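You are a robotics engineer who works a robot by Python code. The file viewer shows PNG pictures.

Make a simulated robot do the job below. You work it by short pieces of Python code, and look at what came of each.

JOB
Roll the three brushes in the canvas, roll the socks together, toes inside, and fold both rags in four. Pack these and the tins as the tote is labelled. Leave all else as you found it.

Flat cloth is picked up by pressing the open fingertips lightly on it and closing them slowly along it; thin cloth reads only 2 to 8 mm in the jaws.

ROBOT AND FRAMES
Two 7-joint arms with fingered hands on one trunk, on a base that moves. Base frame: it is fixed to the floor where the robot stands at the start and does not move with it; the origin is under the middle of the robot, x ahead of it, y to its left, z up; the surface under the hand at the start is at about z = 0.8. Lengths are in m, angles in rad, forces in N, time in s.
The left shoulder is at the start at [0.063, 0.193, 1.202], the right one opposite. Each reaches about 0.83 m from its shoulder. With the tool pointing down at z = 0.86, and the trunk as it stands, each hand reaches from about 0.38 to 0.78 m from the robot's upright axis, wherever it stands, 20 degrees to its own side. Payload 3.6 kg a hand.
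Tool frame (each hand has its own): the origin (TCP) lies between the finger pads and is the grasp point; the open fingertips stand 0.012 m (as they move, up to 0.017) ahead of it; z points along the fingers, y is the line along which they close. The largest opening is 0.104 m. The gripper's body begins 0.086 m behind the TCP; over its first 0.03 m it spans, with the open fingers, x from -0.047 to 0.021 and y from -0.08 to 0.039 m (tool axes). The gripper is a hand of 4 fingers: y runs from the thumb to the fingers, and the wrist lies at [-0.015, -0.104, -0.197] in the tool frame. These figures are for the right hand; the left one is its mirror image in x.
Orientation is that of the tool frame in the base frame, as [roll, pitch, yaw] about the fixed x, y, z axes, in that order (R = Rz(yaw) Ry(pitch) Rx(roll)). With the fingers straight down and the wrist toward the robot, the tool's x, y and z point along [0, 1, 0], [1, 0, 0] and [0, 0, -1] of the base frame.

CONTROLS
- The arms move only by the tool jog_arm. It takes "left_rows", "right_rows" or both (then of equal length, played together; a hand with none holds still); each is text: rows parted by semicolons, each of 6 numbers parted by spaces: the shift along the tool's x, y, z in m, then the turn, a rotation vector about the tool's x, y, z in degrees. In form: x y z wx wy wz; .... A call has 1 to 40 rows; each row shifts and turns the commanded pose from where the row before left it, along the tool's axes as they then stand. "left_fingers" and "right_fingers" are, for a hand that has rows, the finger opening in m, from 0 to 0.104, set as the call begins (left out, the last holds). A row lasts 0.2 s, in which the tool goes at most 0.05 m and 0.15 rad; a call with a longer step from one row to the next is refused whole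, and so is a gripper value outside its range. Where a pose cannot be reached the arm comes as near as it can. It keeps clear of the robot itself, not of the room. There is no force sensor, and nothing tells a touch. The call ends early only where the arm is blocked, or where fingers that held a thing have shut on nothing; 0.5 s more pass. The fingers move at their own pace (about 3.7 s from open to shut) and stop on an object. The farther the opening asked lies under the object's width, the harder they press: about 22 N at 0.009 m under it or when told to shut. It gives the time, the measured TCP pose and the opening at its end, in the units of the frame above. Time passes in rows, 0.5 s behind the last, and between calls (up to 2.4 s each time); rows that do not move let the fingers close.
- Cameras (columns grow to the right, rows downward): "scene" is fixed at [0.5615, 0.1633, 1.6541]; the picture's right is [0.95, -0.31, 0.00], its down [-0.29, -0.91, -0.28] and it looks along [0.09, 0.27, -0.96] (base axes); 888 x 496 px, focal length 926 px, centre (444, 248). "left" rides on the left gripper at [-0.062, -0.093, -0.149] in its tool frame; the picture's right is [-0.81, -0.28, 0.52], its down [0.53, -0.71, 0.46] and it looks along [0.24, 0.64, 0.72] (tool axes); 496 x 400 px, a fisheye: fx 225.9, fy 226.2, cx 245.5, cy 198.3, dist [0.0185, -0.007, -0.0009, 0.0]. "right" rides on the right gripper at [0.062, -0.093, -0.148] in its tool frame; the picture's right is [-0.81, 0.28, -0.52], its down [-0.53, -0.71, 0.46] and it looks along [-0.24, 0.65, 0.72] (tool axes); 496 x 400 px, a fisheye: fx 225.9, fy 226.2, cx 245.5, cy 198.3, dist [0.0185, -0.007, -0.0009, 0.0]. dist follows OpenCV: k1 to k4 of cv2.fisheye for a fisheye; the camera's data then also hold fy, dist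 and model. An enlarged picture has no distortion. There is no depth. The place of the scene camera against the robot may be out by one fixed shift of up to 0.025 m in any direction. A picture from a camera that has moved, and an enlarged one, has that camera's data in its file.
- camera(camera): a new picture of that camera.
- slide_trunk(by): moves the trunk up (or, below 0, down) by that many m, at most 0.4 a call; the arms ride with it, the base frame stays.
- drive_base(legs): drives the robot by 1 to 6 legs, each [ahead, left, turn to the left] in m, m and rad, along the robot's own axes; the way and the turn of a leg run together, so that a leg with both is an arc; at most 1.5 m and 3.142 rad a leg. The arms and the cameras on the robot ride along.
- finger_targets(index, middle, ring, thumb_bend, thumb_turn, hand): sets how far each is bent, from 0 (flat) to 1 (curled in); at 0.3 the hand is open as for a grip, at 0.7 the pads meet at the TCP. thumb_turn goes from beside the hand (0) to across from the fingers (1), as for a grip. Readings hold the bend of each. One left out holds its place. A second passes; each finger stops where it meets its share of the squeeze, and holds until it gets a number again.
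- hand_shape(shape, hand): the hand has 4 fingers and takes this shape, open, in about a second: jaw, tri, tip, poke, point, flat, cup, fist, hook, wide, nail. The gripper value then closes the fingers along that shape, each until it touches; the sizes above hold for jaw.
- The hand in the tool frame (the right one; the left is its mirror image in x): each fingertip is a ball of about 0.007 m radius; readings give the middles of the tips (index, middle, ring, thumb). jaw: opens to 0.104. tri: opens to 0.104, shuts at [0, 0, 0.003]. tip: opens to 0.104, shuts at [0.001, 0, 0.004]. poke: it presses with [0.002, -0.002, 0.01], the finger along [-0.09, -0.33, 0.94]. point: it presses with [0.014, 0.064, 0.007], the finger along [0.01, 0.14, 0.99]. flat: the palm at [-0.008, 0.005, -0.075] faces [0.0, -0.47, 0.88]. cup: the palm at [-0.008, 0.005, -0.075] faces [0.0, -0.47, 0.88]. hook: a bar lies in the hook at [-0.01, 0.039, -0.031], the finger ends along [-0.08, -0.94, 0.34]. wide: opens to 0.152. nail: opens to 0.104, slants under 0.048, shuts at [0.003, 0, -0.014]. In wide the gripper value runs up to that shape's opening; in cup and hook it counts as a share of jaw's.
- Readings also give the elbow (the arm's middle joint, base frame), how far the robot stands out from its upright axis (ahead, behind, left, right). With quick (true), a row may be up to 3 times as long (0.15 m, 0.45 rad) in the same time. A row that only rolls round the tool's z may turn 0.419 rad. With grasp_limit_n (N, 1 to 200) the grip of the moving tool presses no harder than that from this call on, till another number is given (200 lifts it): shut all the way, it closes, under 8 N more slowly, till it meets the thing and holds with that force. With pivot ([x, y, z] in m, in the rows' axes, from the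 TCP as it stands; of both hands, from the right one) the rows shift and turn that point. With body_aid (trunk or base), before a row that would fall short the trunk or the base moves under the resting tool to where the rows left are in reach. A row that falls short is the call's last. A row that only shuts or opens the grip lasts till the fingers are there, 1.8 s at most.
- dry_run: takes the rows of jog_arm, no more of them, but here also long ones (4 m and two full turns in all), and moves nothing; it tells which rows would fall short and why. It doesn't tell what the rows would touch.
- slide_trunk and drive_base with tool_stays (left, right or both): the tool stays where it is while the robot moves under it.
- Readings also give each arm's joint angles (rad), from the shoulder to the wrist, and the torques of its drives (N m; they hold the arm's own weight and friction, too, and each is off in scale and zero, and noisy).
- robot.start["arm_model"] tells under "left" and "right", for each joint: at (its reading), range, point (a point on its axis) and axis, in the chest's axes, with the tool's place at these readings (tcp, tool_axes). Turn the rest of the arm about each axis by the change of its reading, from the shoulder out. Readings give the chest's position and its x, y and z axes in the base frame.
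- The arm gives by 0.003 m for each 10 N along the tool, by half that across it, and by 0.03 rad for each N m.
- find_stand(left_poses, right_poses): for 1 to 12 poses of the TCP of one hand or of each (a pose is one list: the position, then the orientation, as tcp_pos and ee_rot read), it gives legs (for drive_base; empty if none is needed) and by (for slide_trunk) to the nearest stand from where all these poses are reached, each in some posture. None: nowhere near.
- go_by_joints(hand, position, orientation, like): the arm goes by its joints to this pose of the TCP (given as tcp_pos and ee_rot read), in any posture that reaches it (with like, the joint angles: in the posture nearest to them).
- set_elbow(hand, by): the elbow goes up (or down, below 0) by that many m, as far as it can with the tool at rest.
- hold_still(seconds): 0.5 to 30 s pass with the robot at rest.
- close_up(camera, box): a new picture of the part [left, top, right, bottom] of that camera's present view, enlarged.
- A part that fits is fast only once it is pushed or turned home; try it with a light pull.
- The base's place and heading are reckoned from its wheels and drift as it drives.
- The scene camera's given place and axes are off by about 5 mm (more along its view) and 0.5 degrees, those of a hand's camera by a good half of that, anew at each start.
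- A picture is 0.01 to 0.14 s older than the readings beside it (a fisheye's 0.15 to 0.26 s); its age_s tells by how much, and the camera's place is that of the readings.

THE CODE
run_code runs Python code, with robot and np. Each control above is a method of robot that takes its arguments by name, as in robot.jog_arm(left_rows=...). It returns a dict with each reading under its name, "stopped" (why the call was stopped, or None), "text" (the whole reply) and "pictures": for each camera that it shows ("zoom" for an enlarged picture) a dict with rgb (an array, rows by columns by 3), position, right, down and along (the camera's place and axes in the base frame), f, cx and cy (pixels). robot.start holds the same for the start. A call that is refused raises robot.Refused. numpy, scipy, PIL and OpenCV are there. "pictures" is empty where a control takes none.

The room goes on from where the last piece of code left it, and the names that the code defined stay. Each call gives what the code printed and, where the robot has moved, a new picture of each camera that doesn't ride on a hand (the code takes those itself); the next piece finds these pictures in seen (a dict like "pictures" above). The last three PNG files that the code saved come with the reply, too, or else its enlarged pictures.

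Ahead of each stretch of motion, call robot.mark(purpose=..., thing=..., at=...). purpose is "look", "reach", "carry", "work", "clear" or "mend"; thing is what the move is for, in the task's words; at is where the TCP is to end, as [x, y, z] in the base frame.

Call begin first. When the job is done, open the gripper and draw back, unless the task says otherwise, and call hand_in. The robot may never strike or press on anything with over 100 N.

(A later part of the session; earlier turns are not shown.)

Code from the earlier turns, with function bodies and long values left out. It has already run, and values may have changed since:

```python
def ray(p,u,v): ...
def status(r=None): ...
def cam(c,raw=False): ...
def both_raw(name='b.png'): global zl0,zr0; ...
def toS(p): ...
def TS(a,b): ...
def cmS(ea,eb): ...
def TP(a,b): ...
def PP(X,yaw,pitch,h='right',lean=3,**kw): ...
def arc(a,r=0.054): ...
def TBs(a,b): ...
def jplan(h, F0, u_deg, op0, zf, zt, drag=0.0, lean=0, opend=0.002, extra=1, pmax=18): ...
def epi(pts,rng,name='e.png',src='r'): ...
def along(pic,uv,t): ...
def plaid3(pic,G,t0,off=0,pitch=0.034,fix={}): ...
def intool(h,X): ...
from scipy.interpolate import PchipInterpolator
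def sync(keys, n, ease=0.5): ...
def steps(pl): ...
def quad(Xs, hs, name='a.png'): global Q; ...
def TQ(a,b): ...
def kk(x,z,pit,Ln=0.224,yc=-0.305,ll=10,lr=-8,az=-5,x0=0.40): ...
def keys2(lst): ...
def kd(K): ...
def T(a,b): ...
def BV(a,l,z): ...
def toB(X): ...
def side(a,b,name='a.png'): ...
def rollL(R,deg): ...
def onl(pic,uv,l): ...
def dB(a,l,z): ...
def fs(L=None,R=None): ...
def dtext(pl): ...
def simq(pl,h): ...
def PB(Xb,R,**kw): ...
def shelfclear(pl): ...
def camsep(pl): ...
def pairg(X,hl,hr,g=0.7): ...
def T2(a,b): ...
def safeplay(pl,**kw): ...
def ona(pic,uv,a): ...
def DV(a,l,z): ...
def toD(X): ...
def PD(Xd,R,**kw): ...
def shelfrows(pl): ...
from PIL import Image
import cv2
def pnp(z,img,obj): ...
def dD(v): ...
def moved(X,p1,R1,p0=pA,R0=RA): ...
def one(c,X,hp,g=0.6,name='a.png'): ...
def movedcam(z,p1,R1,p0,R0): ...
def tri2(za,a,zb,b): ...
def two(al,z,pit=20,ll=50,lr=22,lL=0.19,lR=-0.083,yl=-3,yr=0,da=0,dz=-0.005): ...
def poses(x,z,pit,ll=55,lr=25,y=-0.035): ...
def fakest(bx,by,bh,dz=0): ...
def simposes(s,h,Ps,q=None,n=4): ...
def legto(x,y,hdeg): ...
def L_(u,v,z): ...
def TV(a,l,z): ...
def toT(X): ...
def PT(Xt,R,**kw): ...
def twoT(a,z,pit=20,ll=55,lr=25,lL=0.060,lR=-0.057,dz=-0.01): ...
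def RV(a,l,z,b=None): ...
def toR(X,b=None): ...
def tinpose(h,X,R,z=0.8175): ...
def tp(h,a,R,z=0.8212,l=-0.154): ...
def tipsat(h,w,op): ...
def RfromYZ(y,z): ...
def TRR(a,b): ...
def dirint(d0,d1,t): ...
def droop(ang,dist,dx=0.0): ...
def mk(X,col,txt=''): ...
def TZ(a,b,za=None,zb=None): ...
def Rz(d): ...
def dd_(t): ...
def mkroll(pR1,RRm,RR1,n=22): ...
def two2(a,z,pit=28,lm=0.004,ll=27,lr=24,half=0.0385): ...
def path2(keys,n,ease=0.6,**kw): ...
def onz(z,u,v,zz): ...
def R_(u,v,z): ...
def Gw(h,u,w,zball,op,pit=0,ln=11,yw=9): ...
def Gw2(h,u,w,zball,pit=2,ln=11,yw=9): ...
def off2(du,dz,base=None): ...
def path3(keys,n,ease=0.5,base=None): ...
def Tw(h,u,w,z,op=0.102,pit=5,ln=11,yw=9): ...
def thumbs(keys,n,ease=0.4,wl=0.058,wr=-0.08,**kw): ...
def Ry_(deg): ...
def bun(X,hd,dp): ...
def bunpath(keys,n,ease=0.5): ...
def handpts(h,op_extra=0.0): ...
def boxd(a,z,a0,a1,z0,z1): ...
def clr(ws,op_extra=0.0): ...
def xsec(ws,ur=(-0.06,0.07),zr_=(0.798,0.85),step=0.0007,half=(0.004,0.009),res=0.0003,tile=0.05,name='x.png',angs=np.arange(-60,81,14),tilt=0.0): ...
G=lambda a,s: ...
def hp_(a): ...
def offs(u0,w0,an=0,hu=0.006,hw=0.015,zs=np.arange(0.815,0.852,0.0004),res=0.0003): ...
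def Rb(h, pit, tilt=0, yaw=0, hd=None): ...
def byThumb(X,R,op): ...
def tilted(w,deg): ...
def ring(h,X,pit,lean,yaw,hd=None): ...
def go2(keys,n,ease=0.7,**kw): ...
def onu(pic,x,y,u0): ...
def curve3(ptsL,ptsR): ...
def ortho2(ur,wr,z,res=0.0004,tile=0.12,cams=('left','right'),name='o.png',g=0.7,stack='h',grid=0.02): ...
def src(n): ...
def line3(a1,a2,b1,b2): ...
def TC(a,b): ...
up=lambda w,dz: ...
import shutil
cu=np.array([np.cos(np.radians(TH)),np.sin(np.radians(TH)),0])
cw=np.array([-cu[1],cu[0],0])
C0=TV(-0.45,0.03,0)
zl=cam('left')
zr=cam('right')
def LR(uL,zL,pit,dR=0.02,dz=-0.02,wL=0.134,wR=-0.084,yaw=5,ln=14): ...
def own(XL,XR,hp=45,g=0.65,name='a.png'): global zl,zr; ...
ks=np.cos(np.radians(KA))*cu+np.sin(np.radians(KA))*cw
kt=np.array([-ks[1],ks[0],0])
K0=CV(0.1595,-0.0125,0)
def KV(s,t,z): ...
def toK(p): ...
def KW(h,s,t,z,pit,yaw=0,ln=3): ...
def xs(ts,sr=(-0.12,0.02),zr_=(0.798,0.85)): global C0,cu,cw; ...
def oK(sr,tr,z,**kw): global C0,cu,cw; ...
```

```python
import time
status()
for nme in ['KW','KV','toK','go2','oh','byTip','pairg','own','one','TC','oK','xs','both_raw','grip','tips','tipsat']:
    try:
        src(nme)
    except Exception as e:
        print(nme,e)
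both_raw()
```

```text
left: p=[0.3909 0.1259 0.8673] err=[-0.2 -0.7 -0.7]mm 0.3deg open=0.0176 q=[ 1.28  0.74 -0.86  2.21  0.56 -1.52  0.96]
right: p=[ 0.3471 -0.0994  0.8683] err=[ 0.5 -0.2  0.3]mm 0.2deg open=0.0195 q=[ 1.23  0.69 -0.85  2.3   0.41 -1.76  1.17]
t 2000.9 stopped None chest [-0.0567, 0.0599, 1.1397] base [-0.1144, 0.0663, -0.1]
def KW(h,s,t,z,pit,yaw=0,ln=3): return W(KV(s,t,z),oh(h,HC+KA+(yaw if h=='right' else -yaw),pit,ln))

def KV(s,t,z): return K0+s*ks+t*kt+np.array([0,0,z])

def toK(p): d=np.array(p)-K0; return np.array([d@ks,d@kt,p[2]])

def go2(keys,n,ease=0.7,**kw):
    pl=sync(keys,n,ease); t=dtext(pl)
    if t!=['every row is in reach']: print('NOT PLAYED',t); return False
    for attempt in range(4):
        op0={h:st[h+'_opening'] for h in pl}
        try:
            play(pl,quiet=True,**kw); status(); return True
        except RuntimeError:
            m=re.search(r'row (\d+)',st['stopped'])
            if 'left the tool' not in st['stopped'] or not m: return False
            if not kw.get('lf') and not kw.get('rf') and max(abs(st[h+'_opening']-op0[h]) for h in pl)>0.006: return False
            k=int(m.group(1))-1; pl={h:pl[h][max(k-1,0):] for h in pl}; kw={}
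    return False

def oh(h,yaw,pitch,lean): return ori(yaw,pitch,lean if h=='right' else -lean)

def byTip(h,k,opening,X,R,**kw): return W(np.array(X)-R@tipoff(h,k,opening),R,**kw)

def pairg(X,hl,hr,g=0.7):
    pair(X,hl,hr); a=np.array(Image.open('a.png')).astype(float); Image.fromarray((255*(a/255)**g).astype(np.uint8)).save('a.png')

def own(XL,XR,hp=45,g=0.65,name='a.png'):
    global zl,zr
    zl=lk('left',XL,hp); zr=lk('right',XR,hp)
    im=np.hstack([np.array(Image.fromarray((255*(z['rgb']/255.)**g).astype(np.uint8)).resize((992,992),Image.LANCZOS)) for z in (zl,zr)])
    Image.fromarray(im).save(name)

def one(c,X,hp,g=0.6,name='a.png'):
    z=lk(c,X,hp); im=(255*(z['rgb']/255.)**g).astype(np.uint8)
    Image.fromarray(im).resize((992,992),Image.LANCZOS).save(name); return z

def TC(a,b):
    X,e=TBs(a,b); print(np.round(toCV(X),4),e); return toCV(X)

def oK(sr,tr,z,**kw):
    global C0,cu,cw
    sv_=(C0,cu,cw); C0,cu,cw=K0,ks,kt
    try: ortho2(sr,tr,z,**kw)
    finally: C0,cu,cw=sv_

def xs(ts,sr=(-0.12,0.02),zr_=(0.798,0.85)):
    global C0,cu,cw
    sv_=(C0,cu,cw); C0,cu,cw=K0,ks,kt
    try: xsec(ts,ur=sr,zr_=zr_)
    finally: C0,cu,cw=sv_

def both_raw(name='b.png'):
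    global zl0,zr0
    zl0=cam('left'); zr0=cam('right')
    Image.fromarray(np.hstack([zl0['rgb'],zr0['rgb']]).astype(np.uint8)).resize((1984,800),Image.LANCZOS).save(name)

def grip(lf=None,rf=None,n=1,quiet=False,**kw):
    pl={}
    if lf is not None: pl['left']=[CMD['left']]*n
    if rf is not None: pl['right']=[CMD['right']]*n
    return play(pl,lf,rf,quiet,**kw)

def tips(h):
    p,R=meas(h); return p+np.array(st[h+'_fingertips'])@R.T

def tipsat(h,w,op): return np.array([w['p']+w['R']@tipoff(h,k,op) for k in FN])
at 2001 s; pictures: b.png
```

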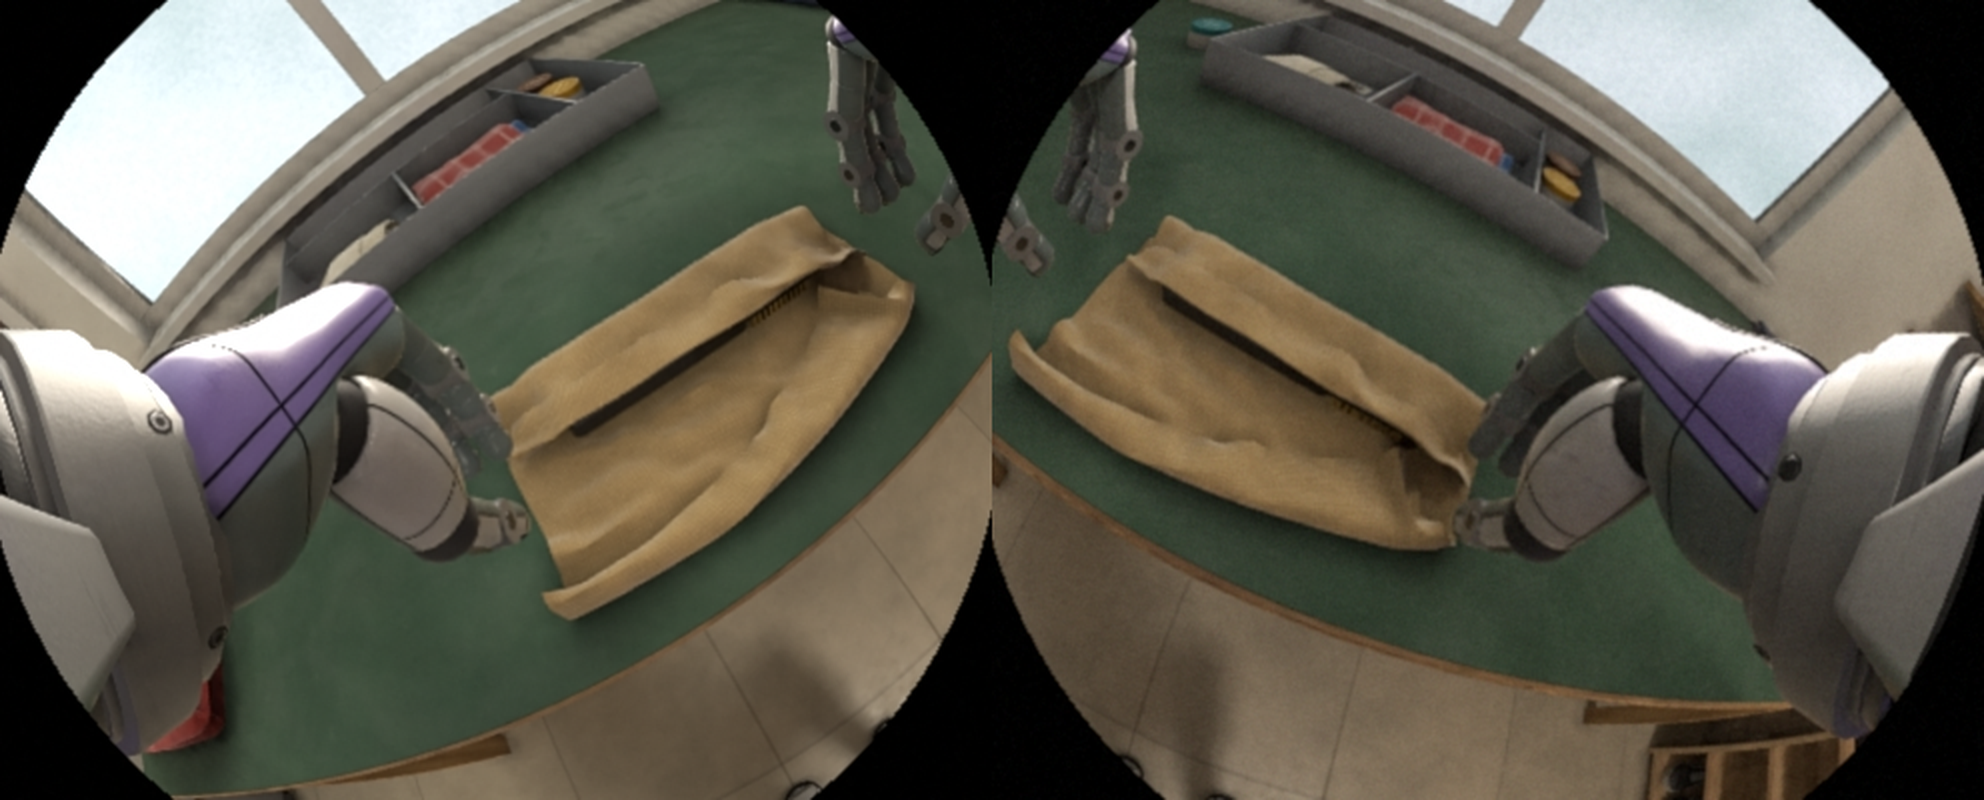

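```python
pairg(KV(-0.09,0.0,0.812),110,110,0.7)
z=cam('scene'); Image.fromarray(z['rgb'].astype(np.uint8)).resize((1776,992),Image.LANCZOS).save('c.png')
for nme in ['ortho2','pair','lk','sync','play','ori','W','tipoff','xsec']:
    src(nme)
```

```text
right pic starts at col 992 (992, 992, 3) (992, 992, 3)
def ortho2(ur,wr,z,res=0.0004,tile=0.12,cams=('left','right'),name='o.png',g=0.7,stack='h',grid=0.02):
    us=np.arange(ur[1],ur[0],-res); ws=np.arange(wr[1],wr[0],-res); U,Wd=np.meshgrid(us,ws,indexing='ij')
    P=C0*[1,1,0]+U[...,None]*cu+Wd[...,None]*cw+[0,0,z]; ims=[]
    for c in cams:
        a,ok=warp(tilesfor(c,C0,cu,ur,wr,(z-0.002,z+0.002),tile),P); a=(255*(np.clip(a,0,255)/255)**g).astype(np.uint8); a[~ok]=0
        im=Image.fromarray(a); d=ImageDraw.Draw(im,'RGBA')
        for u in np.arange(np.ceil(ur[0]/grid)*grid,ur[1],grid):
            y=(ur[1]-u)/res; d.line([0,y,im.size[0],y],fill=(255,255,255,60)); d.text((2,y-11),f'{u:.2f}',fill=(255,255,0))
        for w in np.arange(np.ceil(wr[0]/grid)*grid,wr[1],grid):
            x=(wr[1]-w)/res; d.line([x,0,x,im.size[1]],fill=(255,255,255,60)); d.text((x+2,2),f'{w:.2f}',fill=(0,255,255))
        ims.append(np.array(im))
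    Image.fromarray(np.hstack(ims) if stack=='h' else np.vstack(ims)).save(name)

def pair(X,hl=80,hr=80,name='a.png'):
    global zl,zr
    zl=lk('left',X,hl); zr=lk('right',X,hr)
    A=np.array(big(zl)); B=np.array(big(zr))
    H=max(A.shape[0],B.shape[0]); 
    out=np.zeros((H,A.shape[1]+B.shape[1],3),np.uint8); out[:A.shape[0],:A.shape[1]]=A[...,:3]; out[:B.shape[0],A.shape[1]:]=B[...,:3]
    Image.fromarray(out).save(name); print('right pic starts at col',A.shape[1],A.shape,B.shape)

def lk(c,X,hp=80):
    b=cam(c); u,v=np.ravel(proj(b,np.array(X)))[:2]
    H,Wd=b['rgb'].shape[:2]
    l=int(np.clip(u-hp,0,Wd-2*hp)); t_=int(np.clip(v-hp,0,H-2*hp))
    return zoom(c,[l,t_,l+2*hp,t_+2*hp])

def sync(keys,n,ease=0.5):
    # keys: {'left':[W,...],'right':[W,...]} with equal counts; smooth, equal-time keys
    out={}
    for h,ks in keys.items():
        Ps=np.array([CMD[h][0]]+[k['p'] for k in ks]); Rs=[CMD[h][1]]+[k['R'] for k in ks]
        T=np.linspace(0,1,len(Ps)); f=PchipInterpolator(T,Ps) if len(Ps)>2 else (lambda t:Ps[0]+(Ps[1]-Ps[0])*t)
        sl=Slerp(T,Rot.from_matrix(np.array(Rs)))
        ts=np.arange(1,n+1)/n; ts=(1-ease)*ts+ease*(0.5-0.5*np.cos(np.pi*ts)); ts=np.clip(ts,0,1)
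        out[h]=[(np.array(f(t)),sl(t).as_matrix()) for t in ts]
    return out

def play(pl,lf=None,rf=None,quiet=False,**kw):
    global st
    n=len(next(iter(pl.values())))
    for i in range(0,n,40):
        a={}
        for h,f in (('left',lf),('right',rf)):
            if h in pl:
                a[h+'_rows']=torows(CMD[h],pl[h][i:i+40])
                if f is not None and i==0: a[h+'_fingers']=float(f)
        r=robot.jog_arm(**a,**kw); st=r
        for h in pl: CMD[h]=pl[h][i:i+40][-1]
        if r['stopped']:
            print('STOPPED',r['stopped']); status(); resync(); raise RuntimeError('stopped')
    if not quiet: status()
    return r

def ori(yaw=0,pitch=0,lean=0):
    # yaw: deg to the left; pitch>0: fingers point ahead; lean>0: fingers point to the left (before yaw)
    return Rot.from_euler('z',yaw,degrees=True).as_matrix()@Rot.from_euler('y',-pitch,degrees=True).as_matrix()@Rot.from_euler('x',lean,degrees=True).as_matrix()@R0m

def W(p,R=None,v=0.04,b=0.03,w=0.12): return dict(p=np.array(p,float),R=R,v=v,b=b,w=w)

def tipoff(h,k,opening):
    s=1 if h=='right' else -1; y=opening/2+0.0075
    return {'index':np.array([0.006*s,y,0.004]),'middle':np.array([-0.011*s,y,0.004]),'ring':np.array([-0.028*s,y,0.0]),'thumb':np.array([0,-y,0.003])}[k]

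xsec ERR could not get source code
at 2001 s; pictures: a.png, c.png
```

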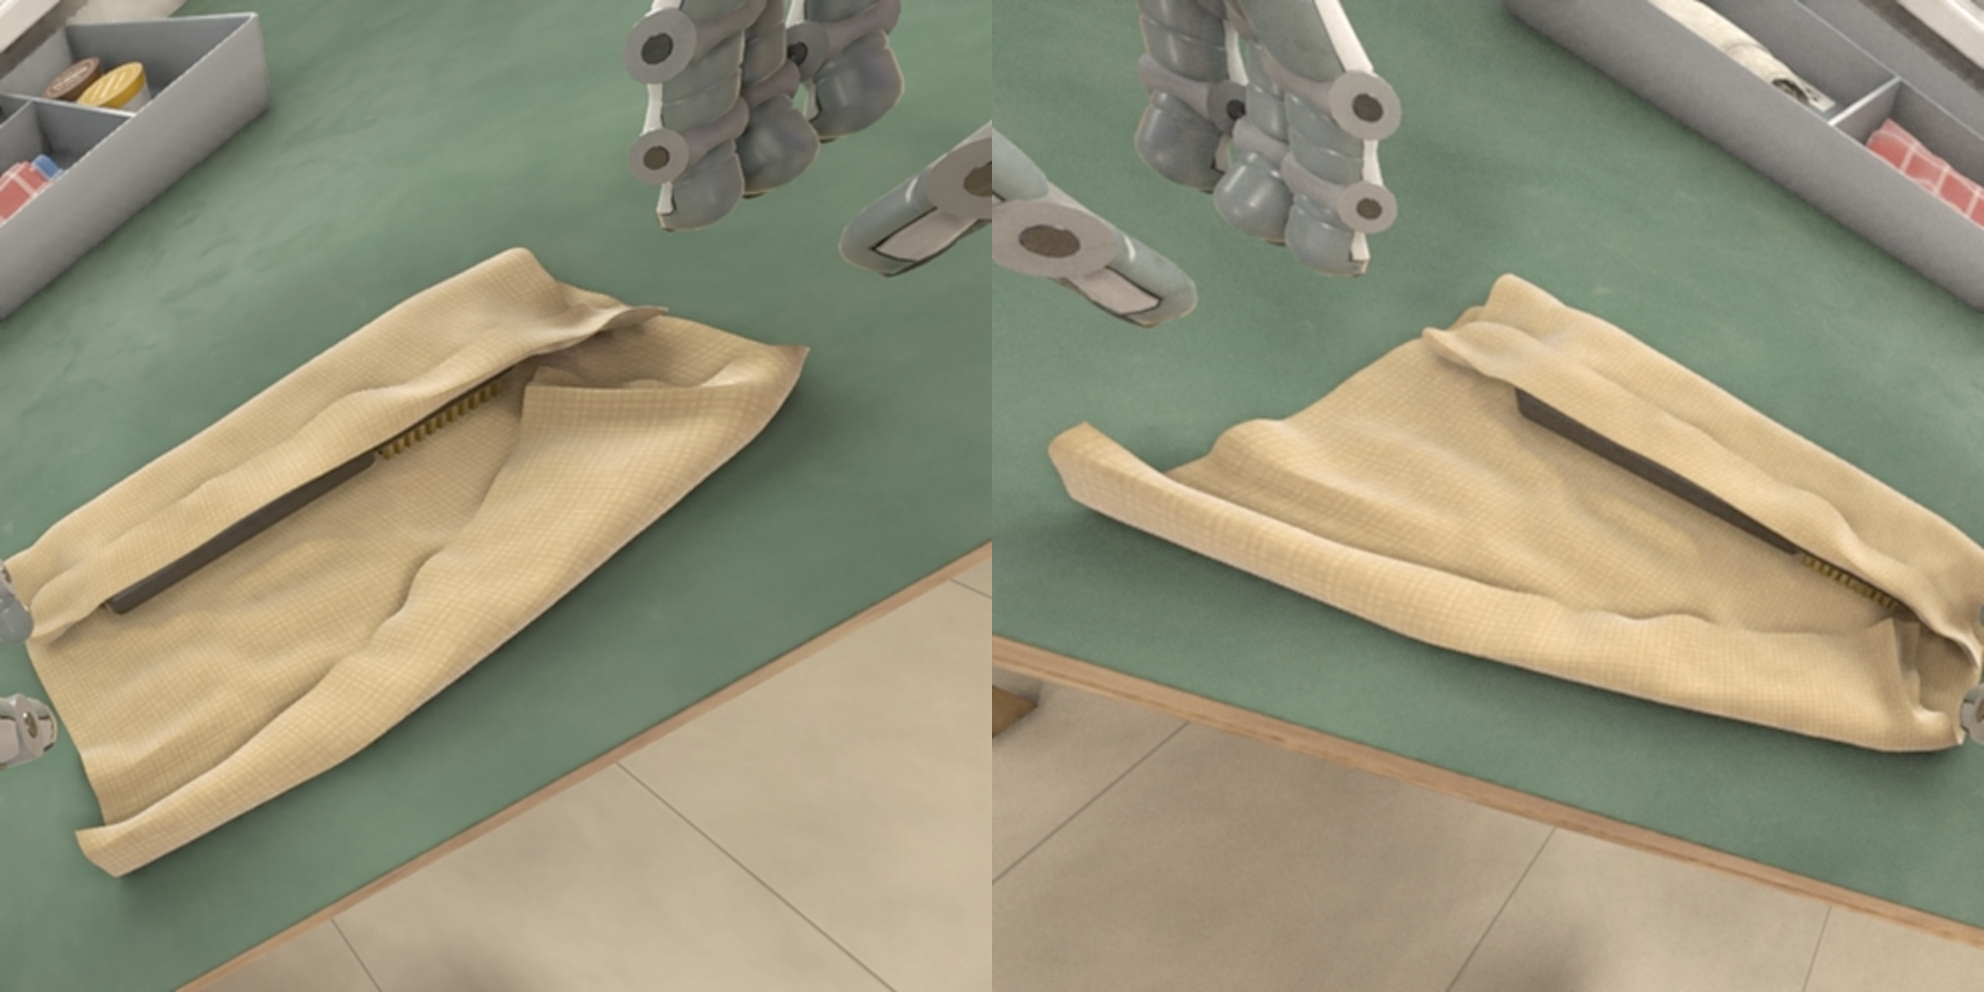

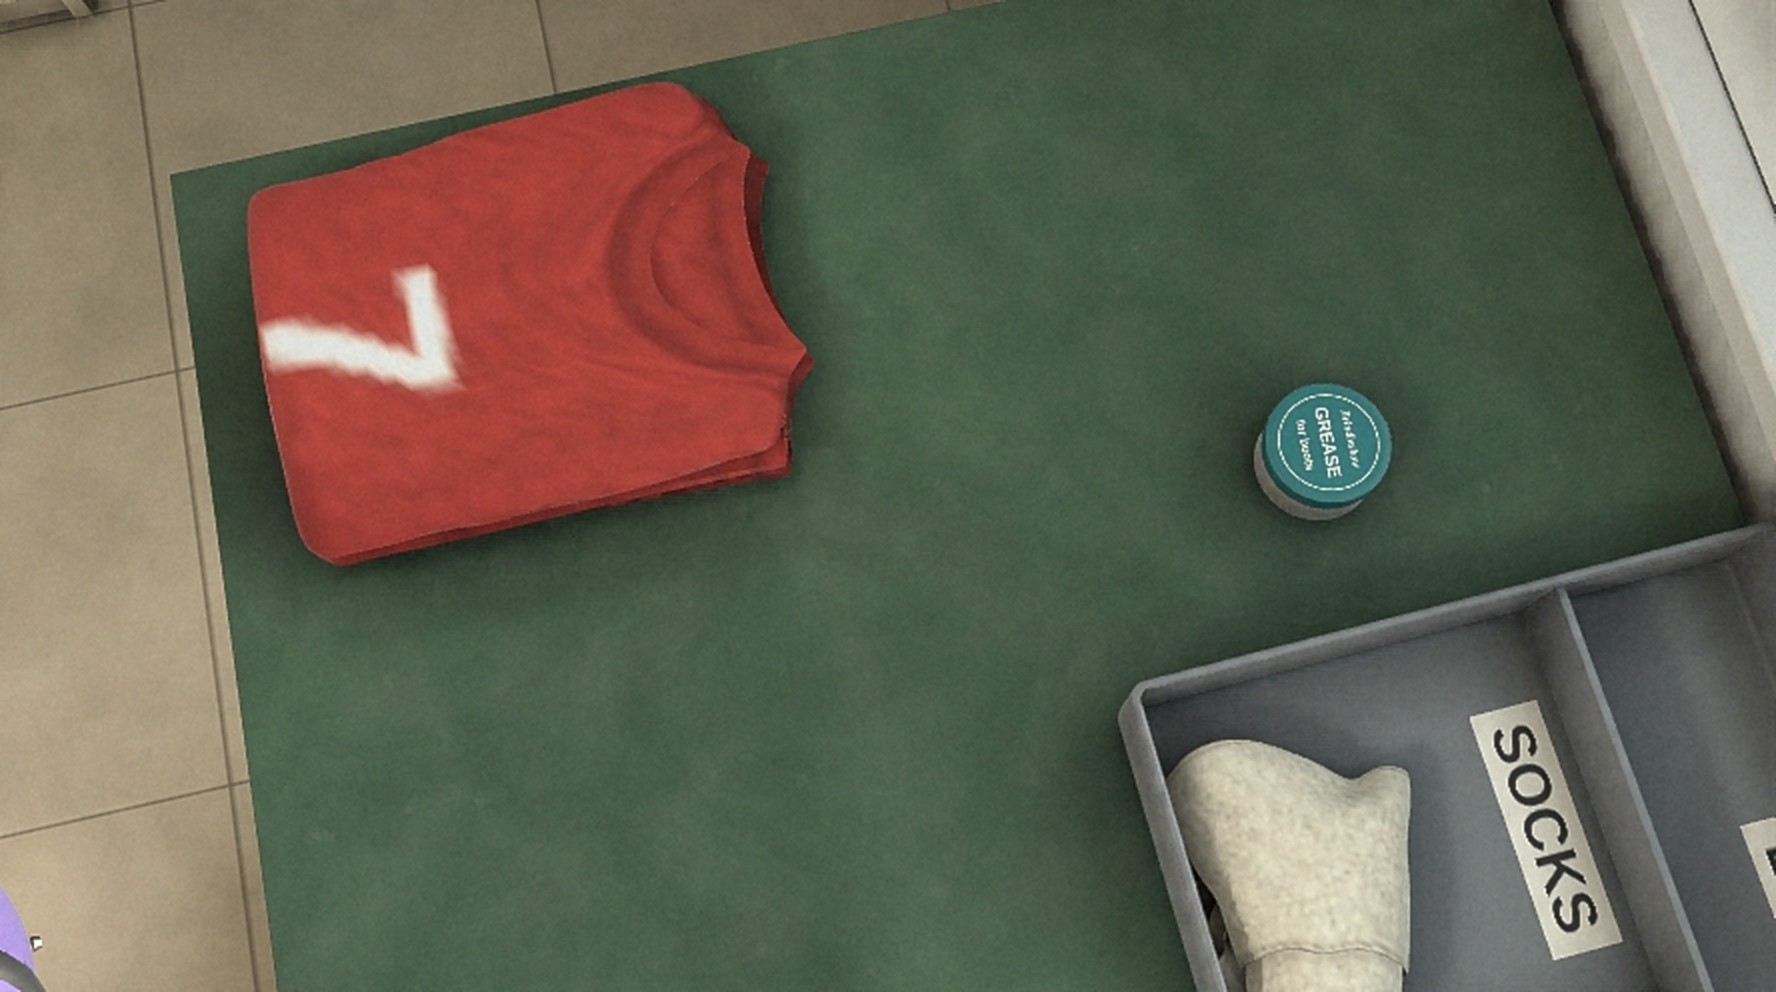

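```python
import linecache,re
def findsrc(name):
    for i in range(900,0,-1):
        L=linecache.getlines('code%d'%i)
        for j,l in enumerate(L):
            if l.startswith('def '+name+'('):
                k=j+1
                while k<len(L) and (L[k].startswith(' ') or not L[k].strip()): k+=1
                print(i); print(''.join(L[j:k])); return
findsrc('xsec'); findsrc('stereo')
xs([0.10,0.07,0.03,-0.01,-0.045,-0.075,-0.10,-0.115],sr=(-0.11,0.0),zr_=(0.798,0.845))
```

```text
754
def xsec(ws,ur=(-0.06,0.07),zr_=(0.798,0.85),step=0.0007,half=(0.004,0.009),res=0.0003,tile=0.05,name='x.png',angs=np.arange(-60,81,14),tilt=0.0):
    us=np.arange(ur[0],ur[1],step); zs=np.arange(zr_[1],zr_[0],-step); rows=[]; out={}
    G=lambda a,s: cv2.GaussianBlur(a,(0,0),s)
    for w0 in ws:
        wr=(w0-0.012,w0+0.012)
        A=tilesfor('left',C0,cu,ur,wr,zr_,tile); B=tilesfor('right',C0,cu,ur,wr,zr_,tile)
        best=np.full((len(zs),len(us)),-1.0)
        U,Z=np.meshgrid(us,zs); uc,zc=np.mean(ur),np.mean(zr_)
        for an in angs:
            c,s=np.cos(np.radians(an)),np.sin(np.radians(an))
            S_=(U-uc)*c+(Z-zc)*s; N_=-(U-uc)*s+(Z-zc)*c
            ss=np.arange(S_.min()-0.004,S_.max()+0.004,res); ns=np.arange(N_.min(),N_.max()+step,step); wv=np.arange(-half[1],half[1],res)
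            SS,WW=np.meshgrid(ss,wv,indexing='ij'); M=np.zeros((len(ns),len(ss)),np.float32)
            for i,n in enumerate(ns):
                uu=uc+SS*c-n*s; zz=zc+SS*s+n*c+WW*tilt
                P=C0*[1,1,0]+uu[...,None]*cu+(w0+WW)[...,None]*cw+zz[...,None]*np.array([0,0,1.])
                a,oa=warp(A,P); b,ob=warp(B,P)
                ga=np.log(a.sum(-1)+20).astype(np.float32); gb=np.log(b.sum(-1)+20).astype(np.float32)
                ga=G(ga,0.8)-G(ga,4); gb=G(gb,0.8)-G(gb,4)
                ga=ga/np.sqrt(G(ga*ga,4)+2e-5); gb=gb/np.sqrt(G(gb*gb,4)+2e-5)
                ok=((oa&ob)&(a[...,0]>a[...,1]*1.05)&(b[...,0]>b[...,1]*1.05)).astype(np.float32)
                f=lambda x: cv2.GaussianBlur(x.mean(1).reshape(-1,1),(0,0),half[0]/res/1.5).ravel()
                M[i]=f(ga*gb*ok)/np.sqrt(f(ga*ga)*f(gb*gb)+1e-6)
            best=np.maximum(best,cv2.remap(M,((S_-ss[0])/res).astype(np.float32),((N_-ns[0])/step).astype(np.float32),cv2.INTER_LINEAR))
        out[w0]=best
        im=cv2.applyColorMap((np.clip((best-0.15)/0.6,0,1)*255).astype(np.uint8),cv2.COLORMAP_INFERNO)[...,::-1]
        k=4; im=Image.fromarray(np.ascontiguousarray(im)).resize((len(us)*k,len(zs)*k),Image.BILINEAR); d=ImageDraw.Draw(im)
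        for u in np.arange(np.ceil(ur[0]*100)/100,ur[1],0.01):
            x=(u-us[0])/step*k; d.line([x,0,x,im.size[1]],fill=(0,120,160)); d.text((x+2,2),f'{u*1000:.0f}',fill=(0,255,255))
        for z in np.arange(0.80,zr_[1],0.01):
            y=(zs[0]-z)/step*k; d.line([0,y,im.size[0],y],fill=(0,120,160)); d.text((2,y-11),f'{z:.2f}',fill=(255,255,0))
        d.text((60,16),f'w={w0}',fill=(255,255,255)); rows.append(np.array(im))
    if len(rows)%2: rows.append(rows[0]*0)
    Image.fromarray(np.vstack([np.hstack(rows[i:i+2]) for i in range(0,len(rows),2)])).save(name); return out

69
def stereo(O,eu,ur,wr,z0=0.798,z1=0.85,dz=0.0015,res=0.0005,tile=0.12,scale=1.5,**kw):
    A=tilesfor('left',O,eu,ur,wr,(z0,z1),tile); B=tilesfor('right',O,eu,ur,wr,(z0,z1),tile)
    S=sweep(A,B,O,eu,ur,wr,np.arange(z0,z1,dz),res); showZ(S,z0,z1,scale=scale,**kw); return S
at 2001 s; pictures: x.png
```

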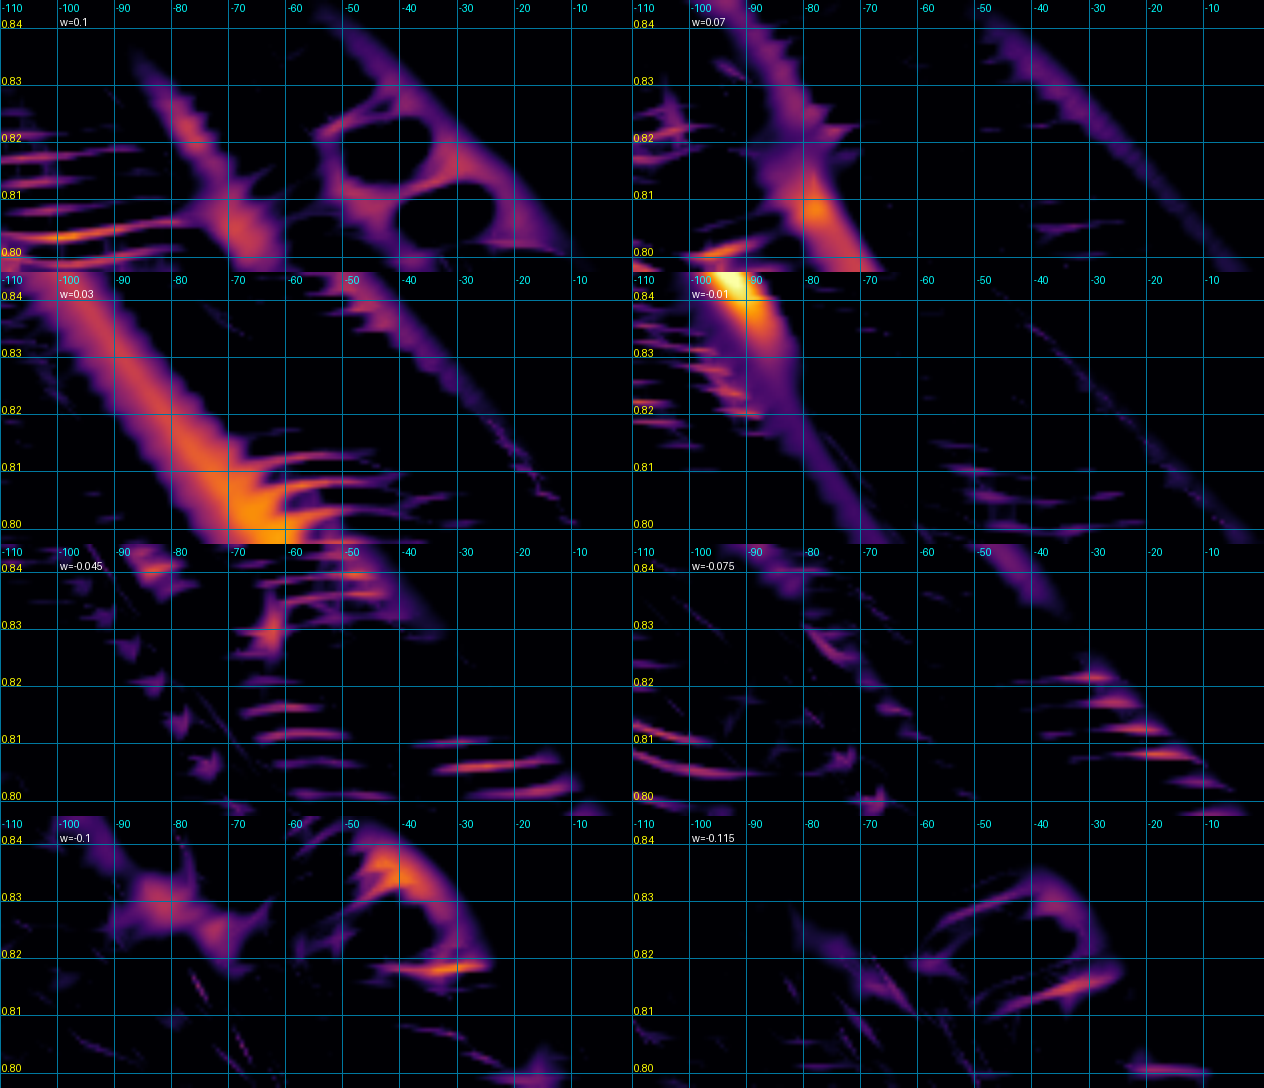

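```python
pairg(KV(-0.065,0.105,0.818),42,32,0.75); import shutil; shutil.copy('a.png','a1.png'); zl1,zr1=zl,zr
pairg(KV(-0.07,-0.105,0.818),32,45,0.75); shutil.copy('a.png','a2.png'); zl2,zr2=zl,zr
import os; os.remove('a.png')
```

```text
right pic starts at col 992 (992, 992, 3) (992, 992, 3)
right pic starts at col 992 (992, 992, 3) (992, 992, 3)
at 2001 s; pictures: a1.png, a2.png
```

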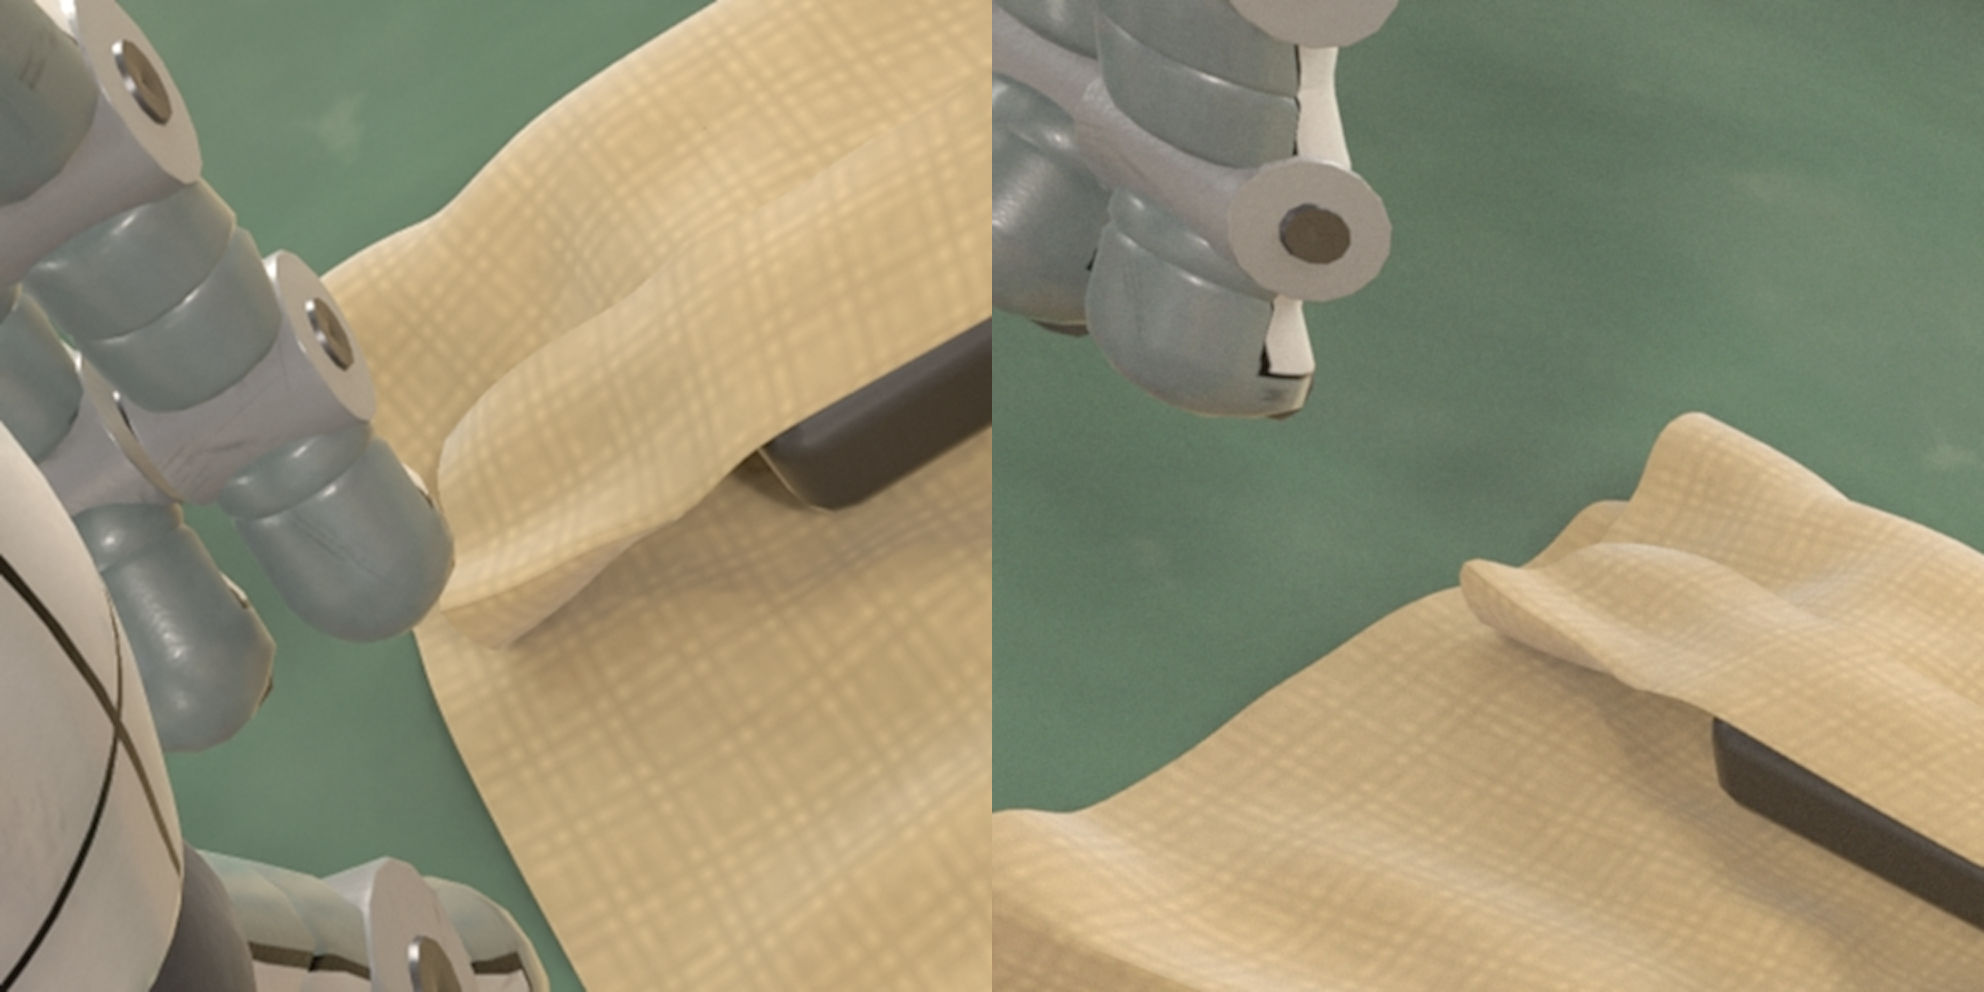

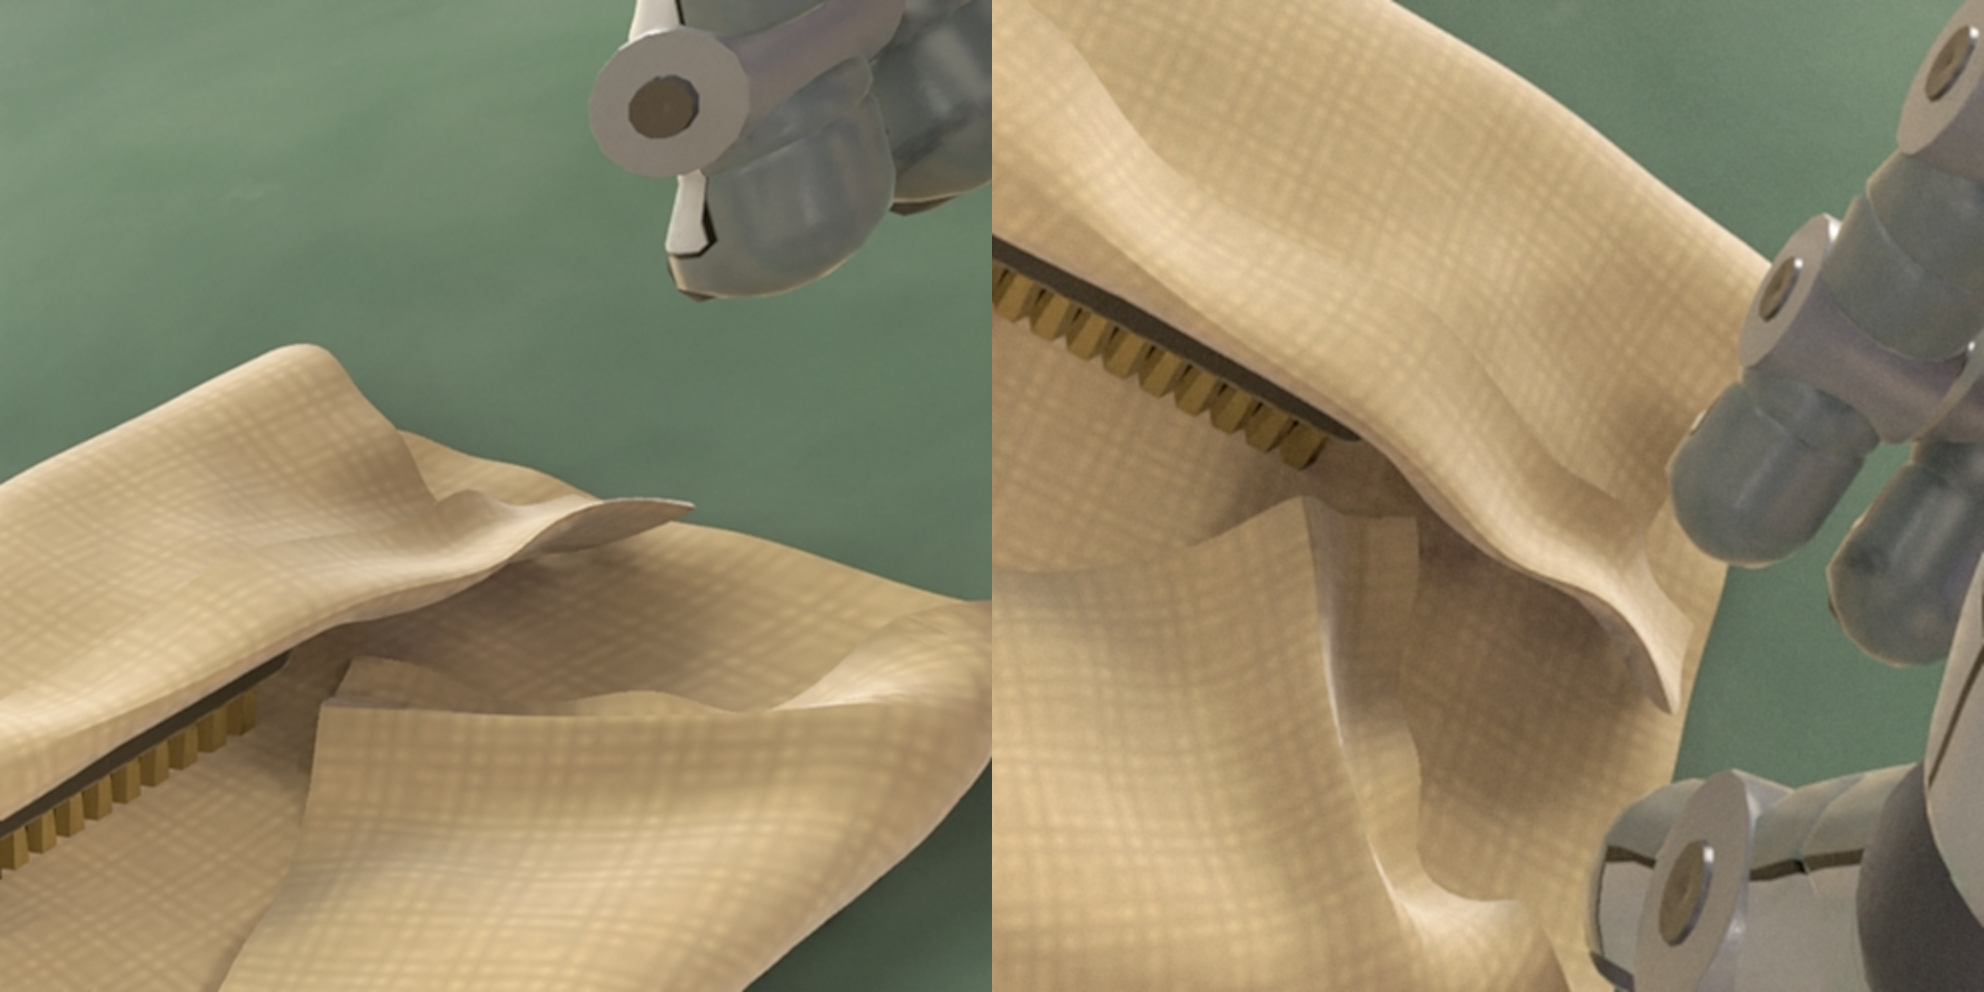

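```python
pairg(KV(-0.06,-0.045,0.828),32,42,0.9); zl3,zr3=zl,zr
a=np.array(Image.open('a.png')).astype(float)
g=a.mean(-1); hp_=g-cv2.GaussianBlur(g,(0,0),25)
b=np.clip(a+2.0*hp_[...,None],0,255).astype(np.uint8); Image.fromarray(b).save('a.png')
for z_ in (zl,zr): print(toK(z_['position']))
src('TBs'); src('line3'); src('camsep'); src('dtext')
```

```text
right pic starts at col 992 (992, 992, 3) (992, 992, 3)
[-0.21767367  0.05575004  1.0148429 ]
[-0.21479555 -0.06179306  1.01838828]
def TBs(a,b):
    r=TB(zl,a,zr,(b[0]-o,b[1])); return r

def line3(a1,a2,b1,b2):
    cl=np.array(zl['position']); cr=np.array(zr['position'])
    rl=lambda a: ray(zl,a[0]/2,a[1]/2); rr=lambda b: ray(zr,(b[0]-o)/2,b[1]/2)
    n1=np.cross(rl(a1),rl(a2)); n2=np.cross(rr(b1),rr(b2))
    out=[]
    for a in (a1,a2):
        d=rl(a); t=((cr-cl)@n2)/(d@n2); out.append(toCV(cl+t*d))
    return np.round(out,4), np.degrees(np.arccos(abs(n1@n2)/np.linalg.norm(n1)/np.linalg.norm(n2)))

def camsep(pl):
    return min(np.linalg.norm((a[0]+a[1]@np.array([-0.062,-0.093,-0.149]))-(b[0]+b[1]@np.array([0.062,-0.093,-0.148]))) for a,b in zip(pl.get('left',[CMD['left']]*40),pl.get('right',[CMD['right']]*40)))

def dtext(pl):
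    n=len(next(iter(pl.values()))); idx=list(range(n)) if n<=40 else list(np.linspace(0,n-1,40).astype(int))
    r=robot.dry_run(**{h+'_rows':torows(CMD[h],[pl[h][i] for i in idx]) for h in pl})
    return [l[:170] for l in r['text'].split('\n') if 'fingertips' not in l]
at 2001 s; pictures: a.png
```

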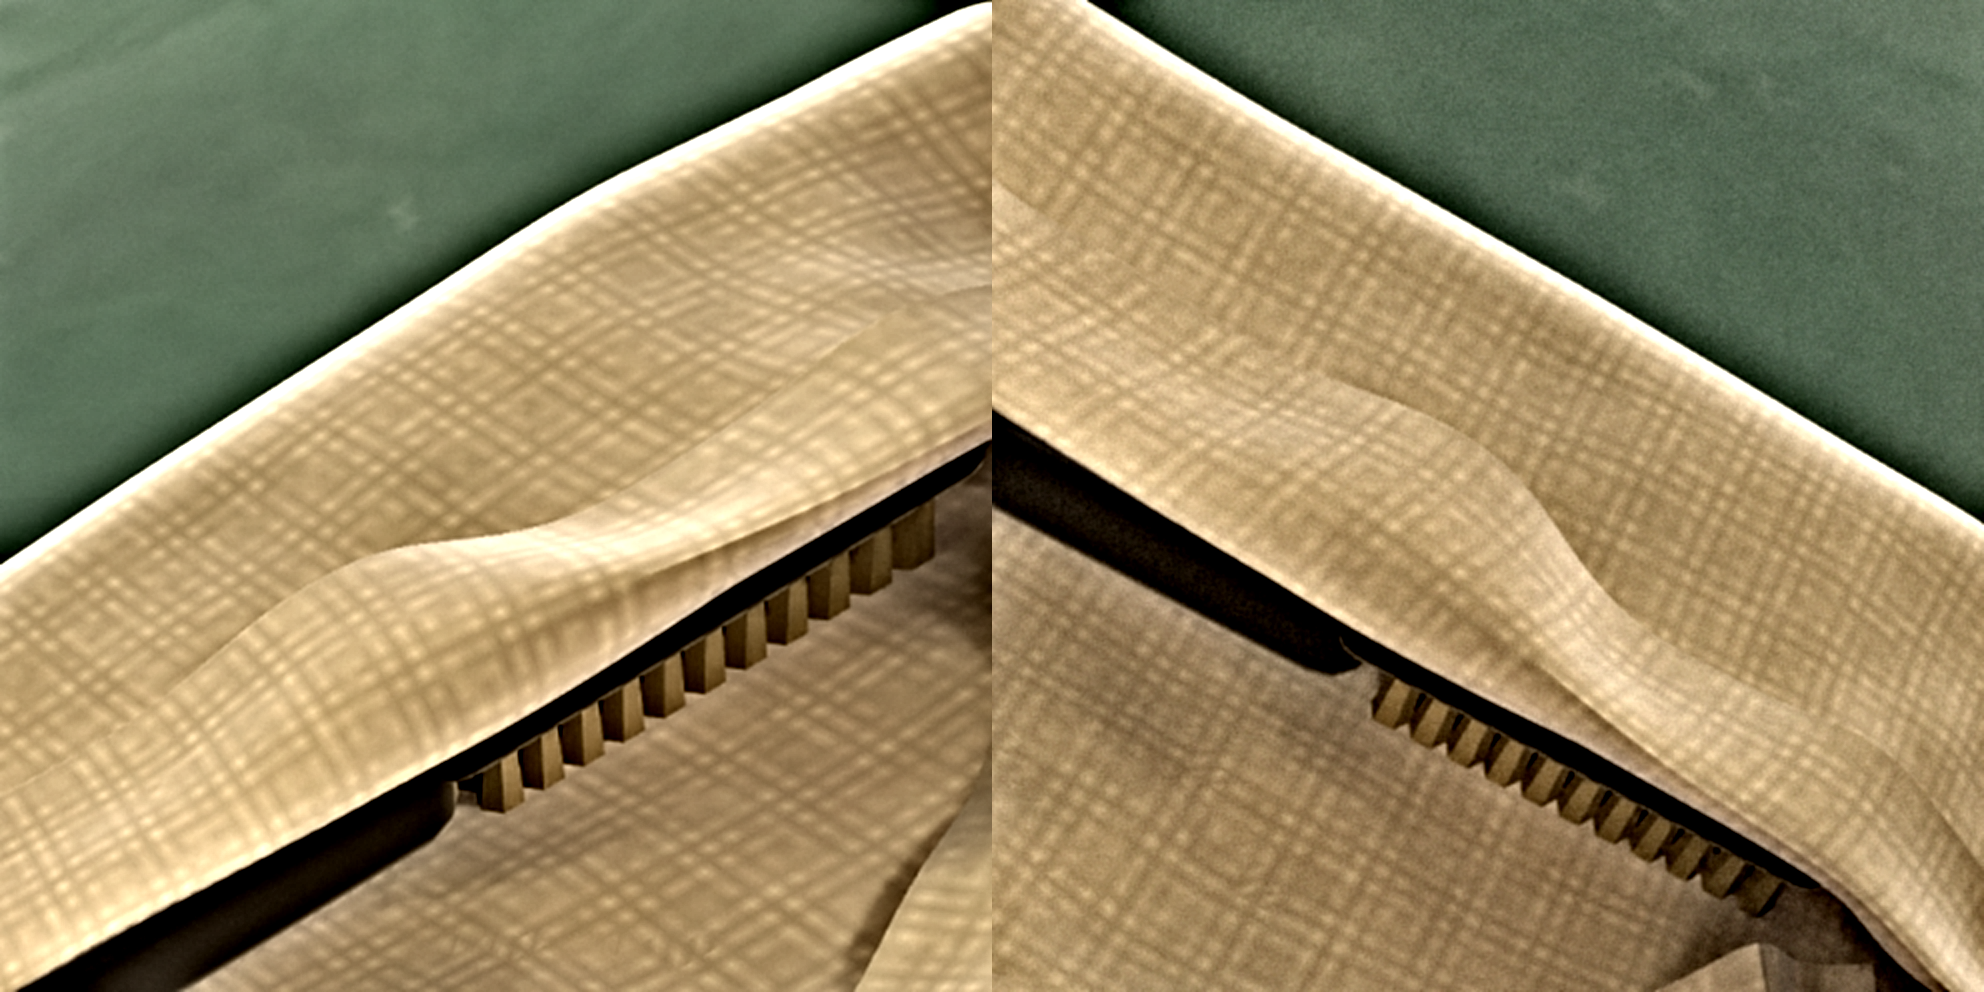

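```python
def curve3(cl_,cr_,zl=None,zr=None,off=992):
    zl=zl or globals()['zl']; zr=zr or globals()['zr']
    def dens(c,n=200):
        c=np.array(c,float); d=np.r_[0,np.cumsum(np.linalg.norm(np.diff(c,axis=0),axis=1))]
        return PchipInterpolator(d,c)(np.linspace(0,d[-1],n))
    A=np.array(cl_,float); B=dens(cr_); pl_,pr_=np.array(zl['position']),np.array(zr['position'])
    RB=np.array([ray(zr,(b[0]-off)/2,b[1]/2) for b in B])
    for a in A:
        d=ray(zl,a[0]/2,a[1]/2); n=np.cross(d,pr_-pl_); n/=np.linalg.norm(n); f=RB@n
        out=[]
        for i in np.where(f[:-1]*f[1:]<0)[0]:
            M=np.array([d,-RB[i]]).T; x=np.linalg.lstsq(M,pr_-pl_,rcond=None)[0]; out.append(np.round(toK(pl_+x[0]*d),4))
        print(a,out,'min|f|',round(abs(f).min(),4))
curve3([(60,765),(170,695),(240,635),(310,583),(390,552),(470,538),(540,525),(620,488),(720,420),(830,350),(900,312)],
       [(1200,360),(1325,376),(1400,400),(1460,430),(1520,482),(1560,540),(1600,595),(1650,635),(1740,680),(1830,720),(1900,770),(1950,825)])
```

```text
[ 60. 765.] [array([-0.039 , -0.0149,  0.8038]), array([ 0.0132, -0.0355,  0.7421])] min|f| 0.0001
[170. 695.] [array([-0.0567, -0.02  ,  0.8255]), array([-0.0173, -0.0385,  0.7792])] min|f| 0.0001
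[240. 635.] [array([-0.0601, -0.0259,  0.8321]), array([-0.0389, -0.0369,  0.8075])] min|f| 0.0001
[310. 583.] [array([-0.0635, -0.0313,  0.8374]), array([-0.0555, -0.0358,  0.8282])] min|f| 0.0
[390. 552.] [array([-0.0819, -0.0277,  0.8569]), array([-0.0578, -0.0425,  0.8289])] min|f| 0.0002
[470. 538.] [array([-0.0962, -0.025 ,  0.8703]), array([-0.0611, -0.0483,  0.8285])] min|f| 0.0
[540. 525.] [array([-0.0638, -0.0532,  0.8282])] min|f| 0.0
[620. 488.] [array([-0.0694, -0.0567,  0.8339]), array([-0.0414, -0.078 ,  0.7997]), array([-0.025 , -0.0904,  0.7796])] min|f| 0.0001
[720. 420.] [array([-0.0818, -0.0557,  0.8502])] min|f| 0.0002
[830. 350.] [array([-0.0918, -0.0558,  0.863 ])] min|f| 0.0003
[900. 312.] [array([-0.0962, -0.057 ,  0.868 ]), array([-0.0752, -0.0765,  0.8426]), array([-0.0688, -0.0825,  0.8349])] min|f| 0.0
at 2001 s; pictures: none, as the robot has not moved
```

```python
def TK(a,b):
    X,e=TBs(a,b); print(np.round(toK(X),4),e); return toK(X)
zl,zr=zl2,zr2
TK((322,702),(1303,497)); TK((352,657),(1417,518)); TK((770,712),(1400,905)); TK((693,507),(1675,712)); TK((437,498),(1625,505))
pairg(KV(-0.11,-0.105,0.81),32,45,0.75); zl4,zr4=zl,zr; shutil.copy('a.png','a1.png')
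pairg(KV(-0.16,0.105,0.815),45,32,0.75); zl5,zr5=zl,zr
```

```text
[-0.0814 -0.0864  0.8145] [0.0003 0.0003]
[-0.072  -0.0992  0.807 ] [0.0002 0.0002]
[-0.113  -0.1121  0.8127] [0.0016 0.0016]
[-0.0821 -0.1315  0.814 ] [0.0001 0.0001]
[-0.0617 -0.1183  0.8146] [0.0007 0.0007]
right pic starts at col 992 (992, 992, 3) (992, 992, 3)
right pic starts at col 992 (992, 992, 3) (992, 992, 3)
at 2001 s; pictures: a1.png, a.png
```

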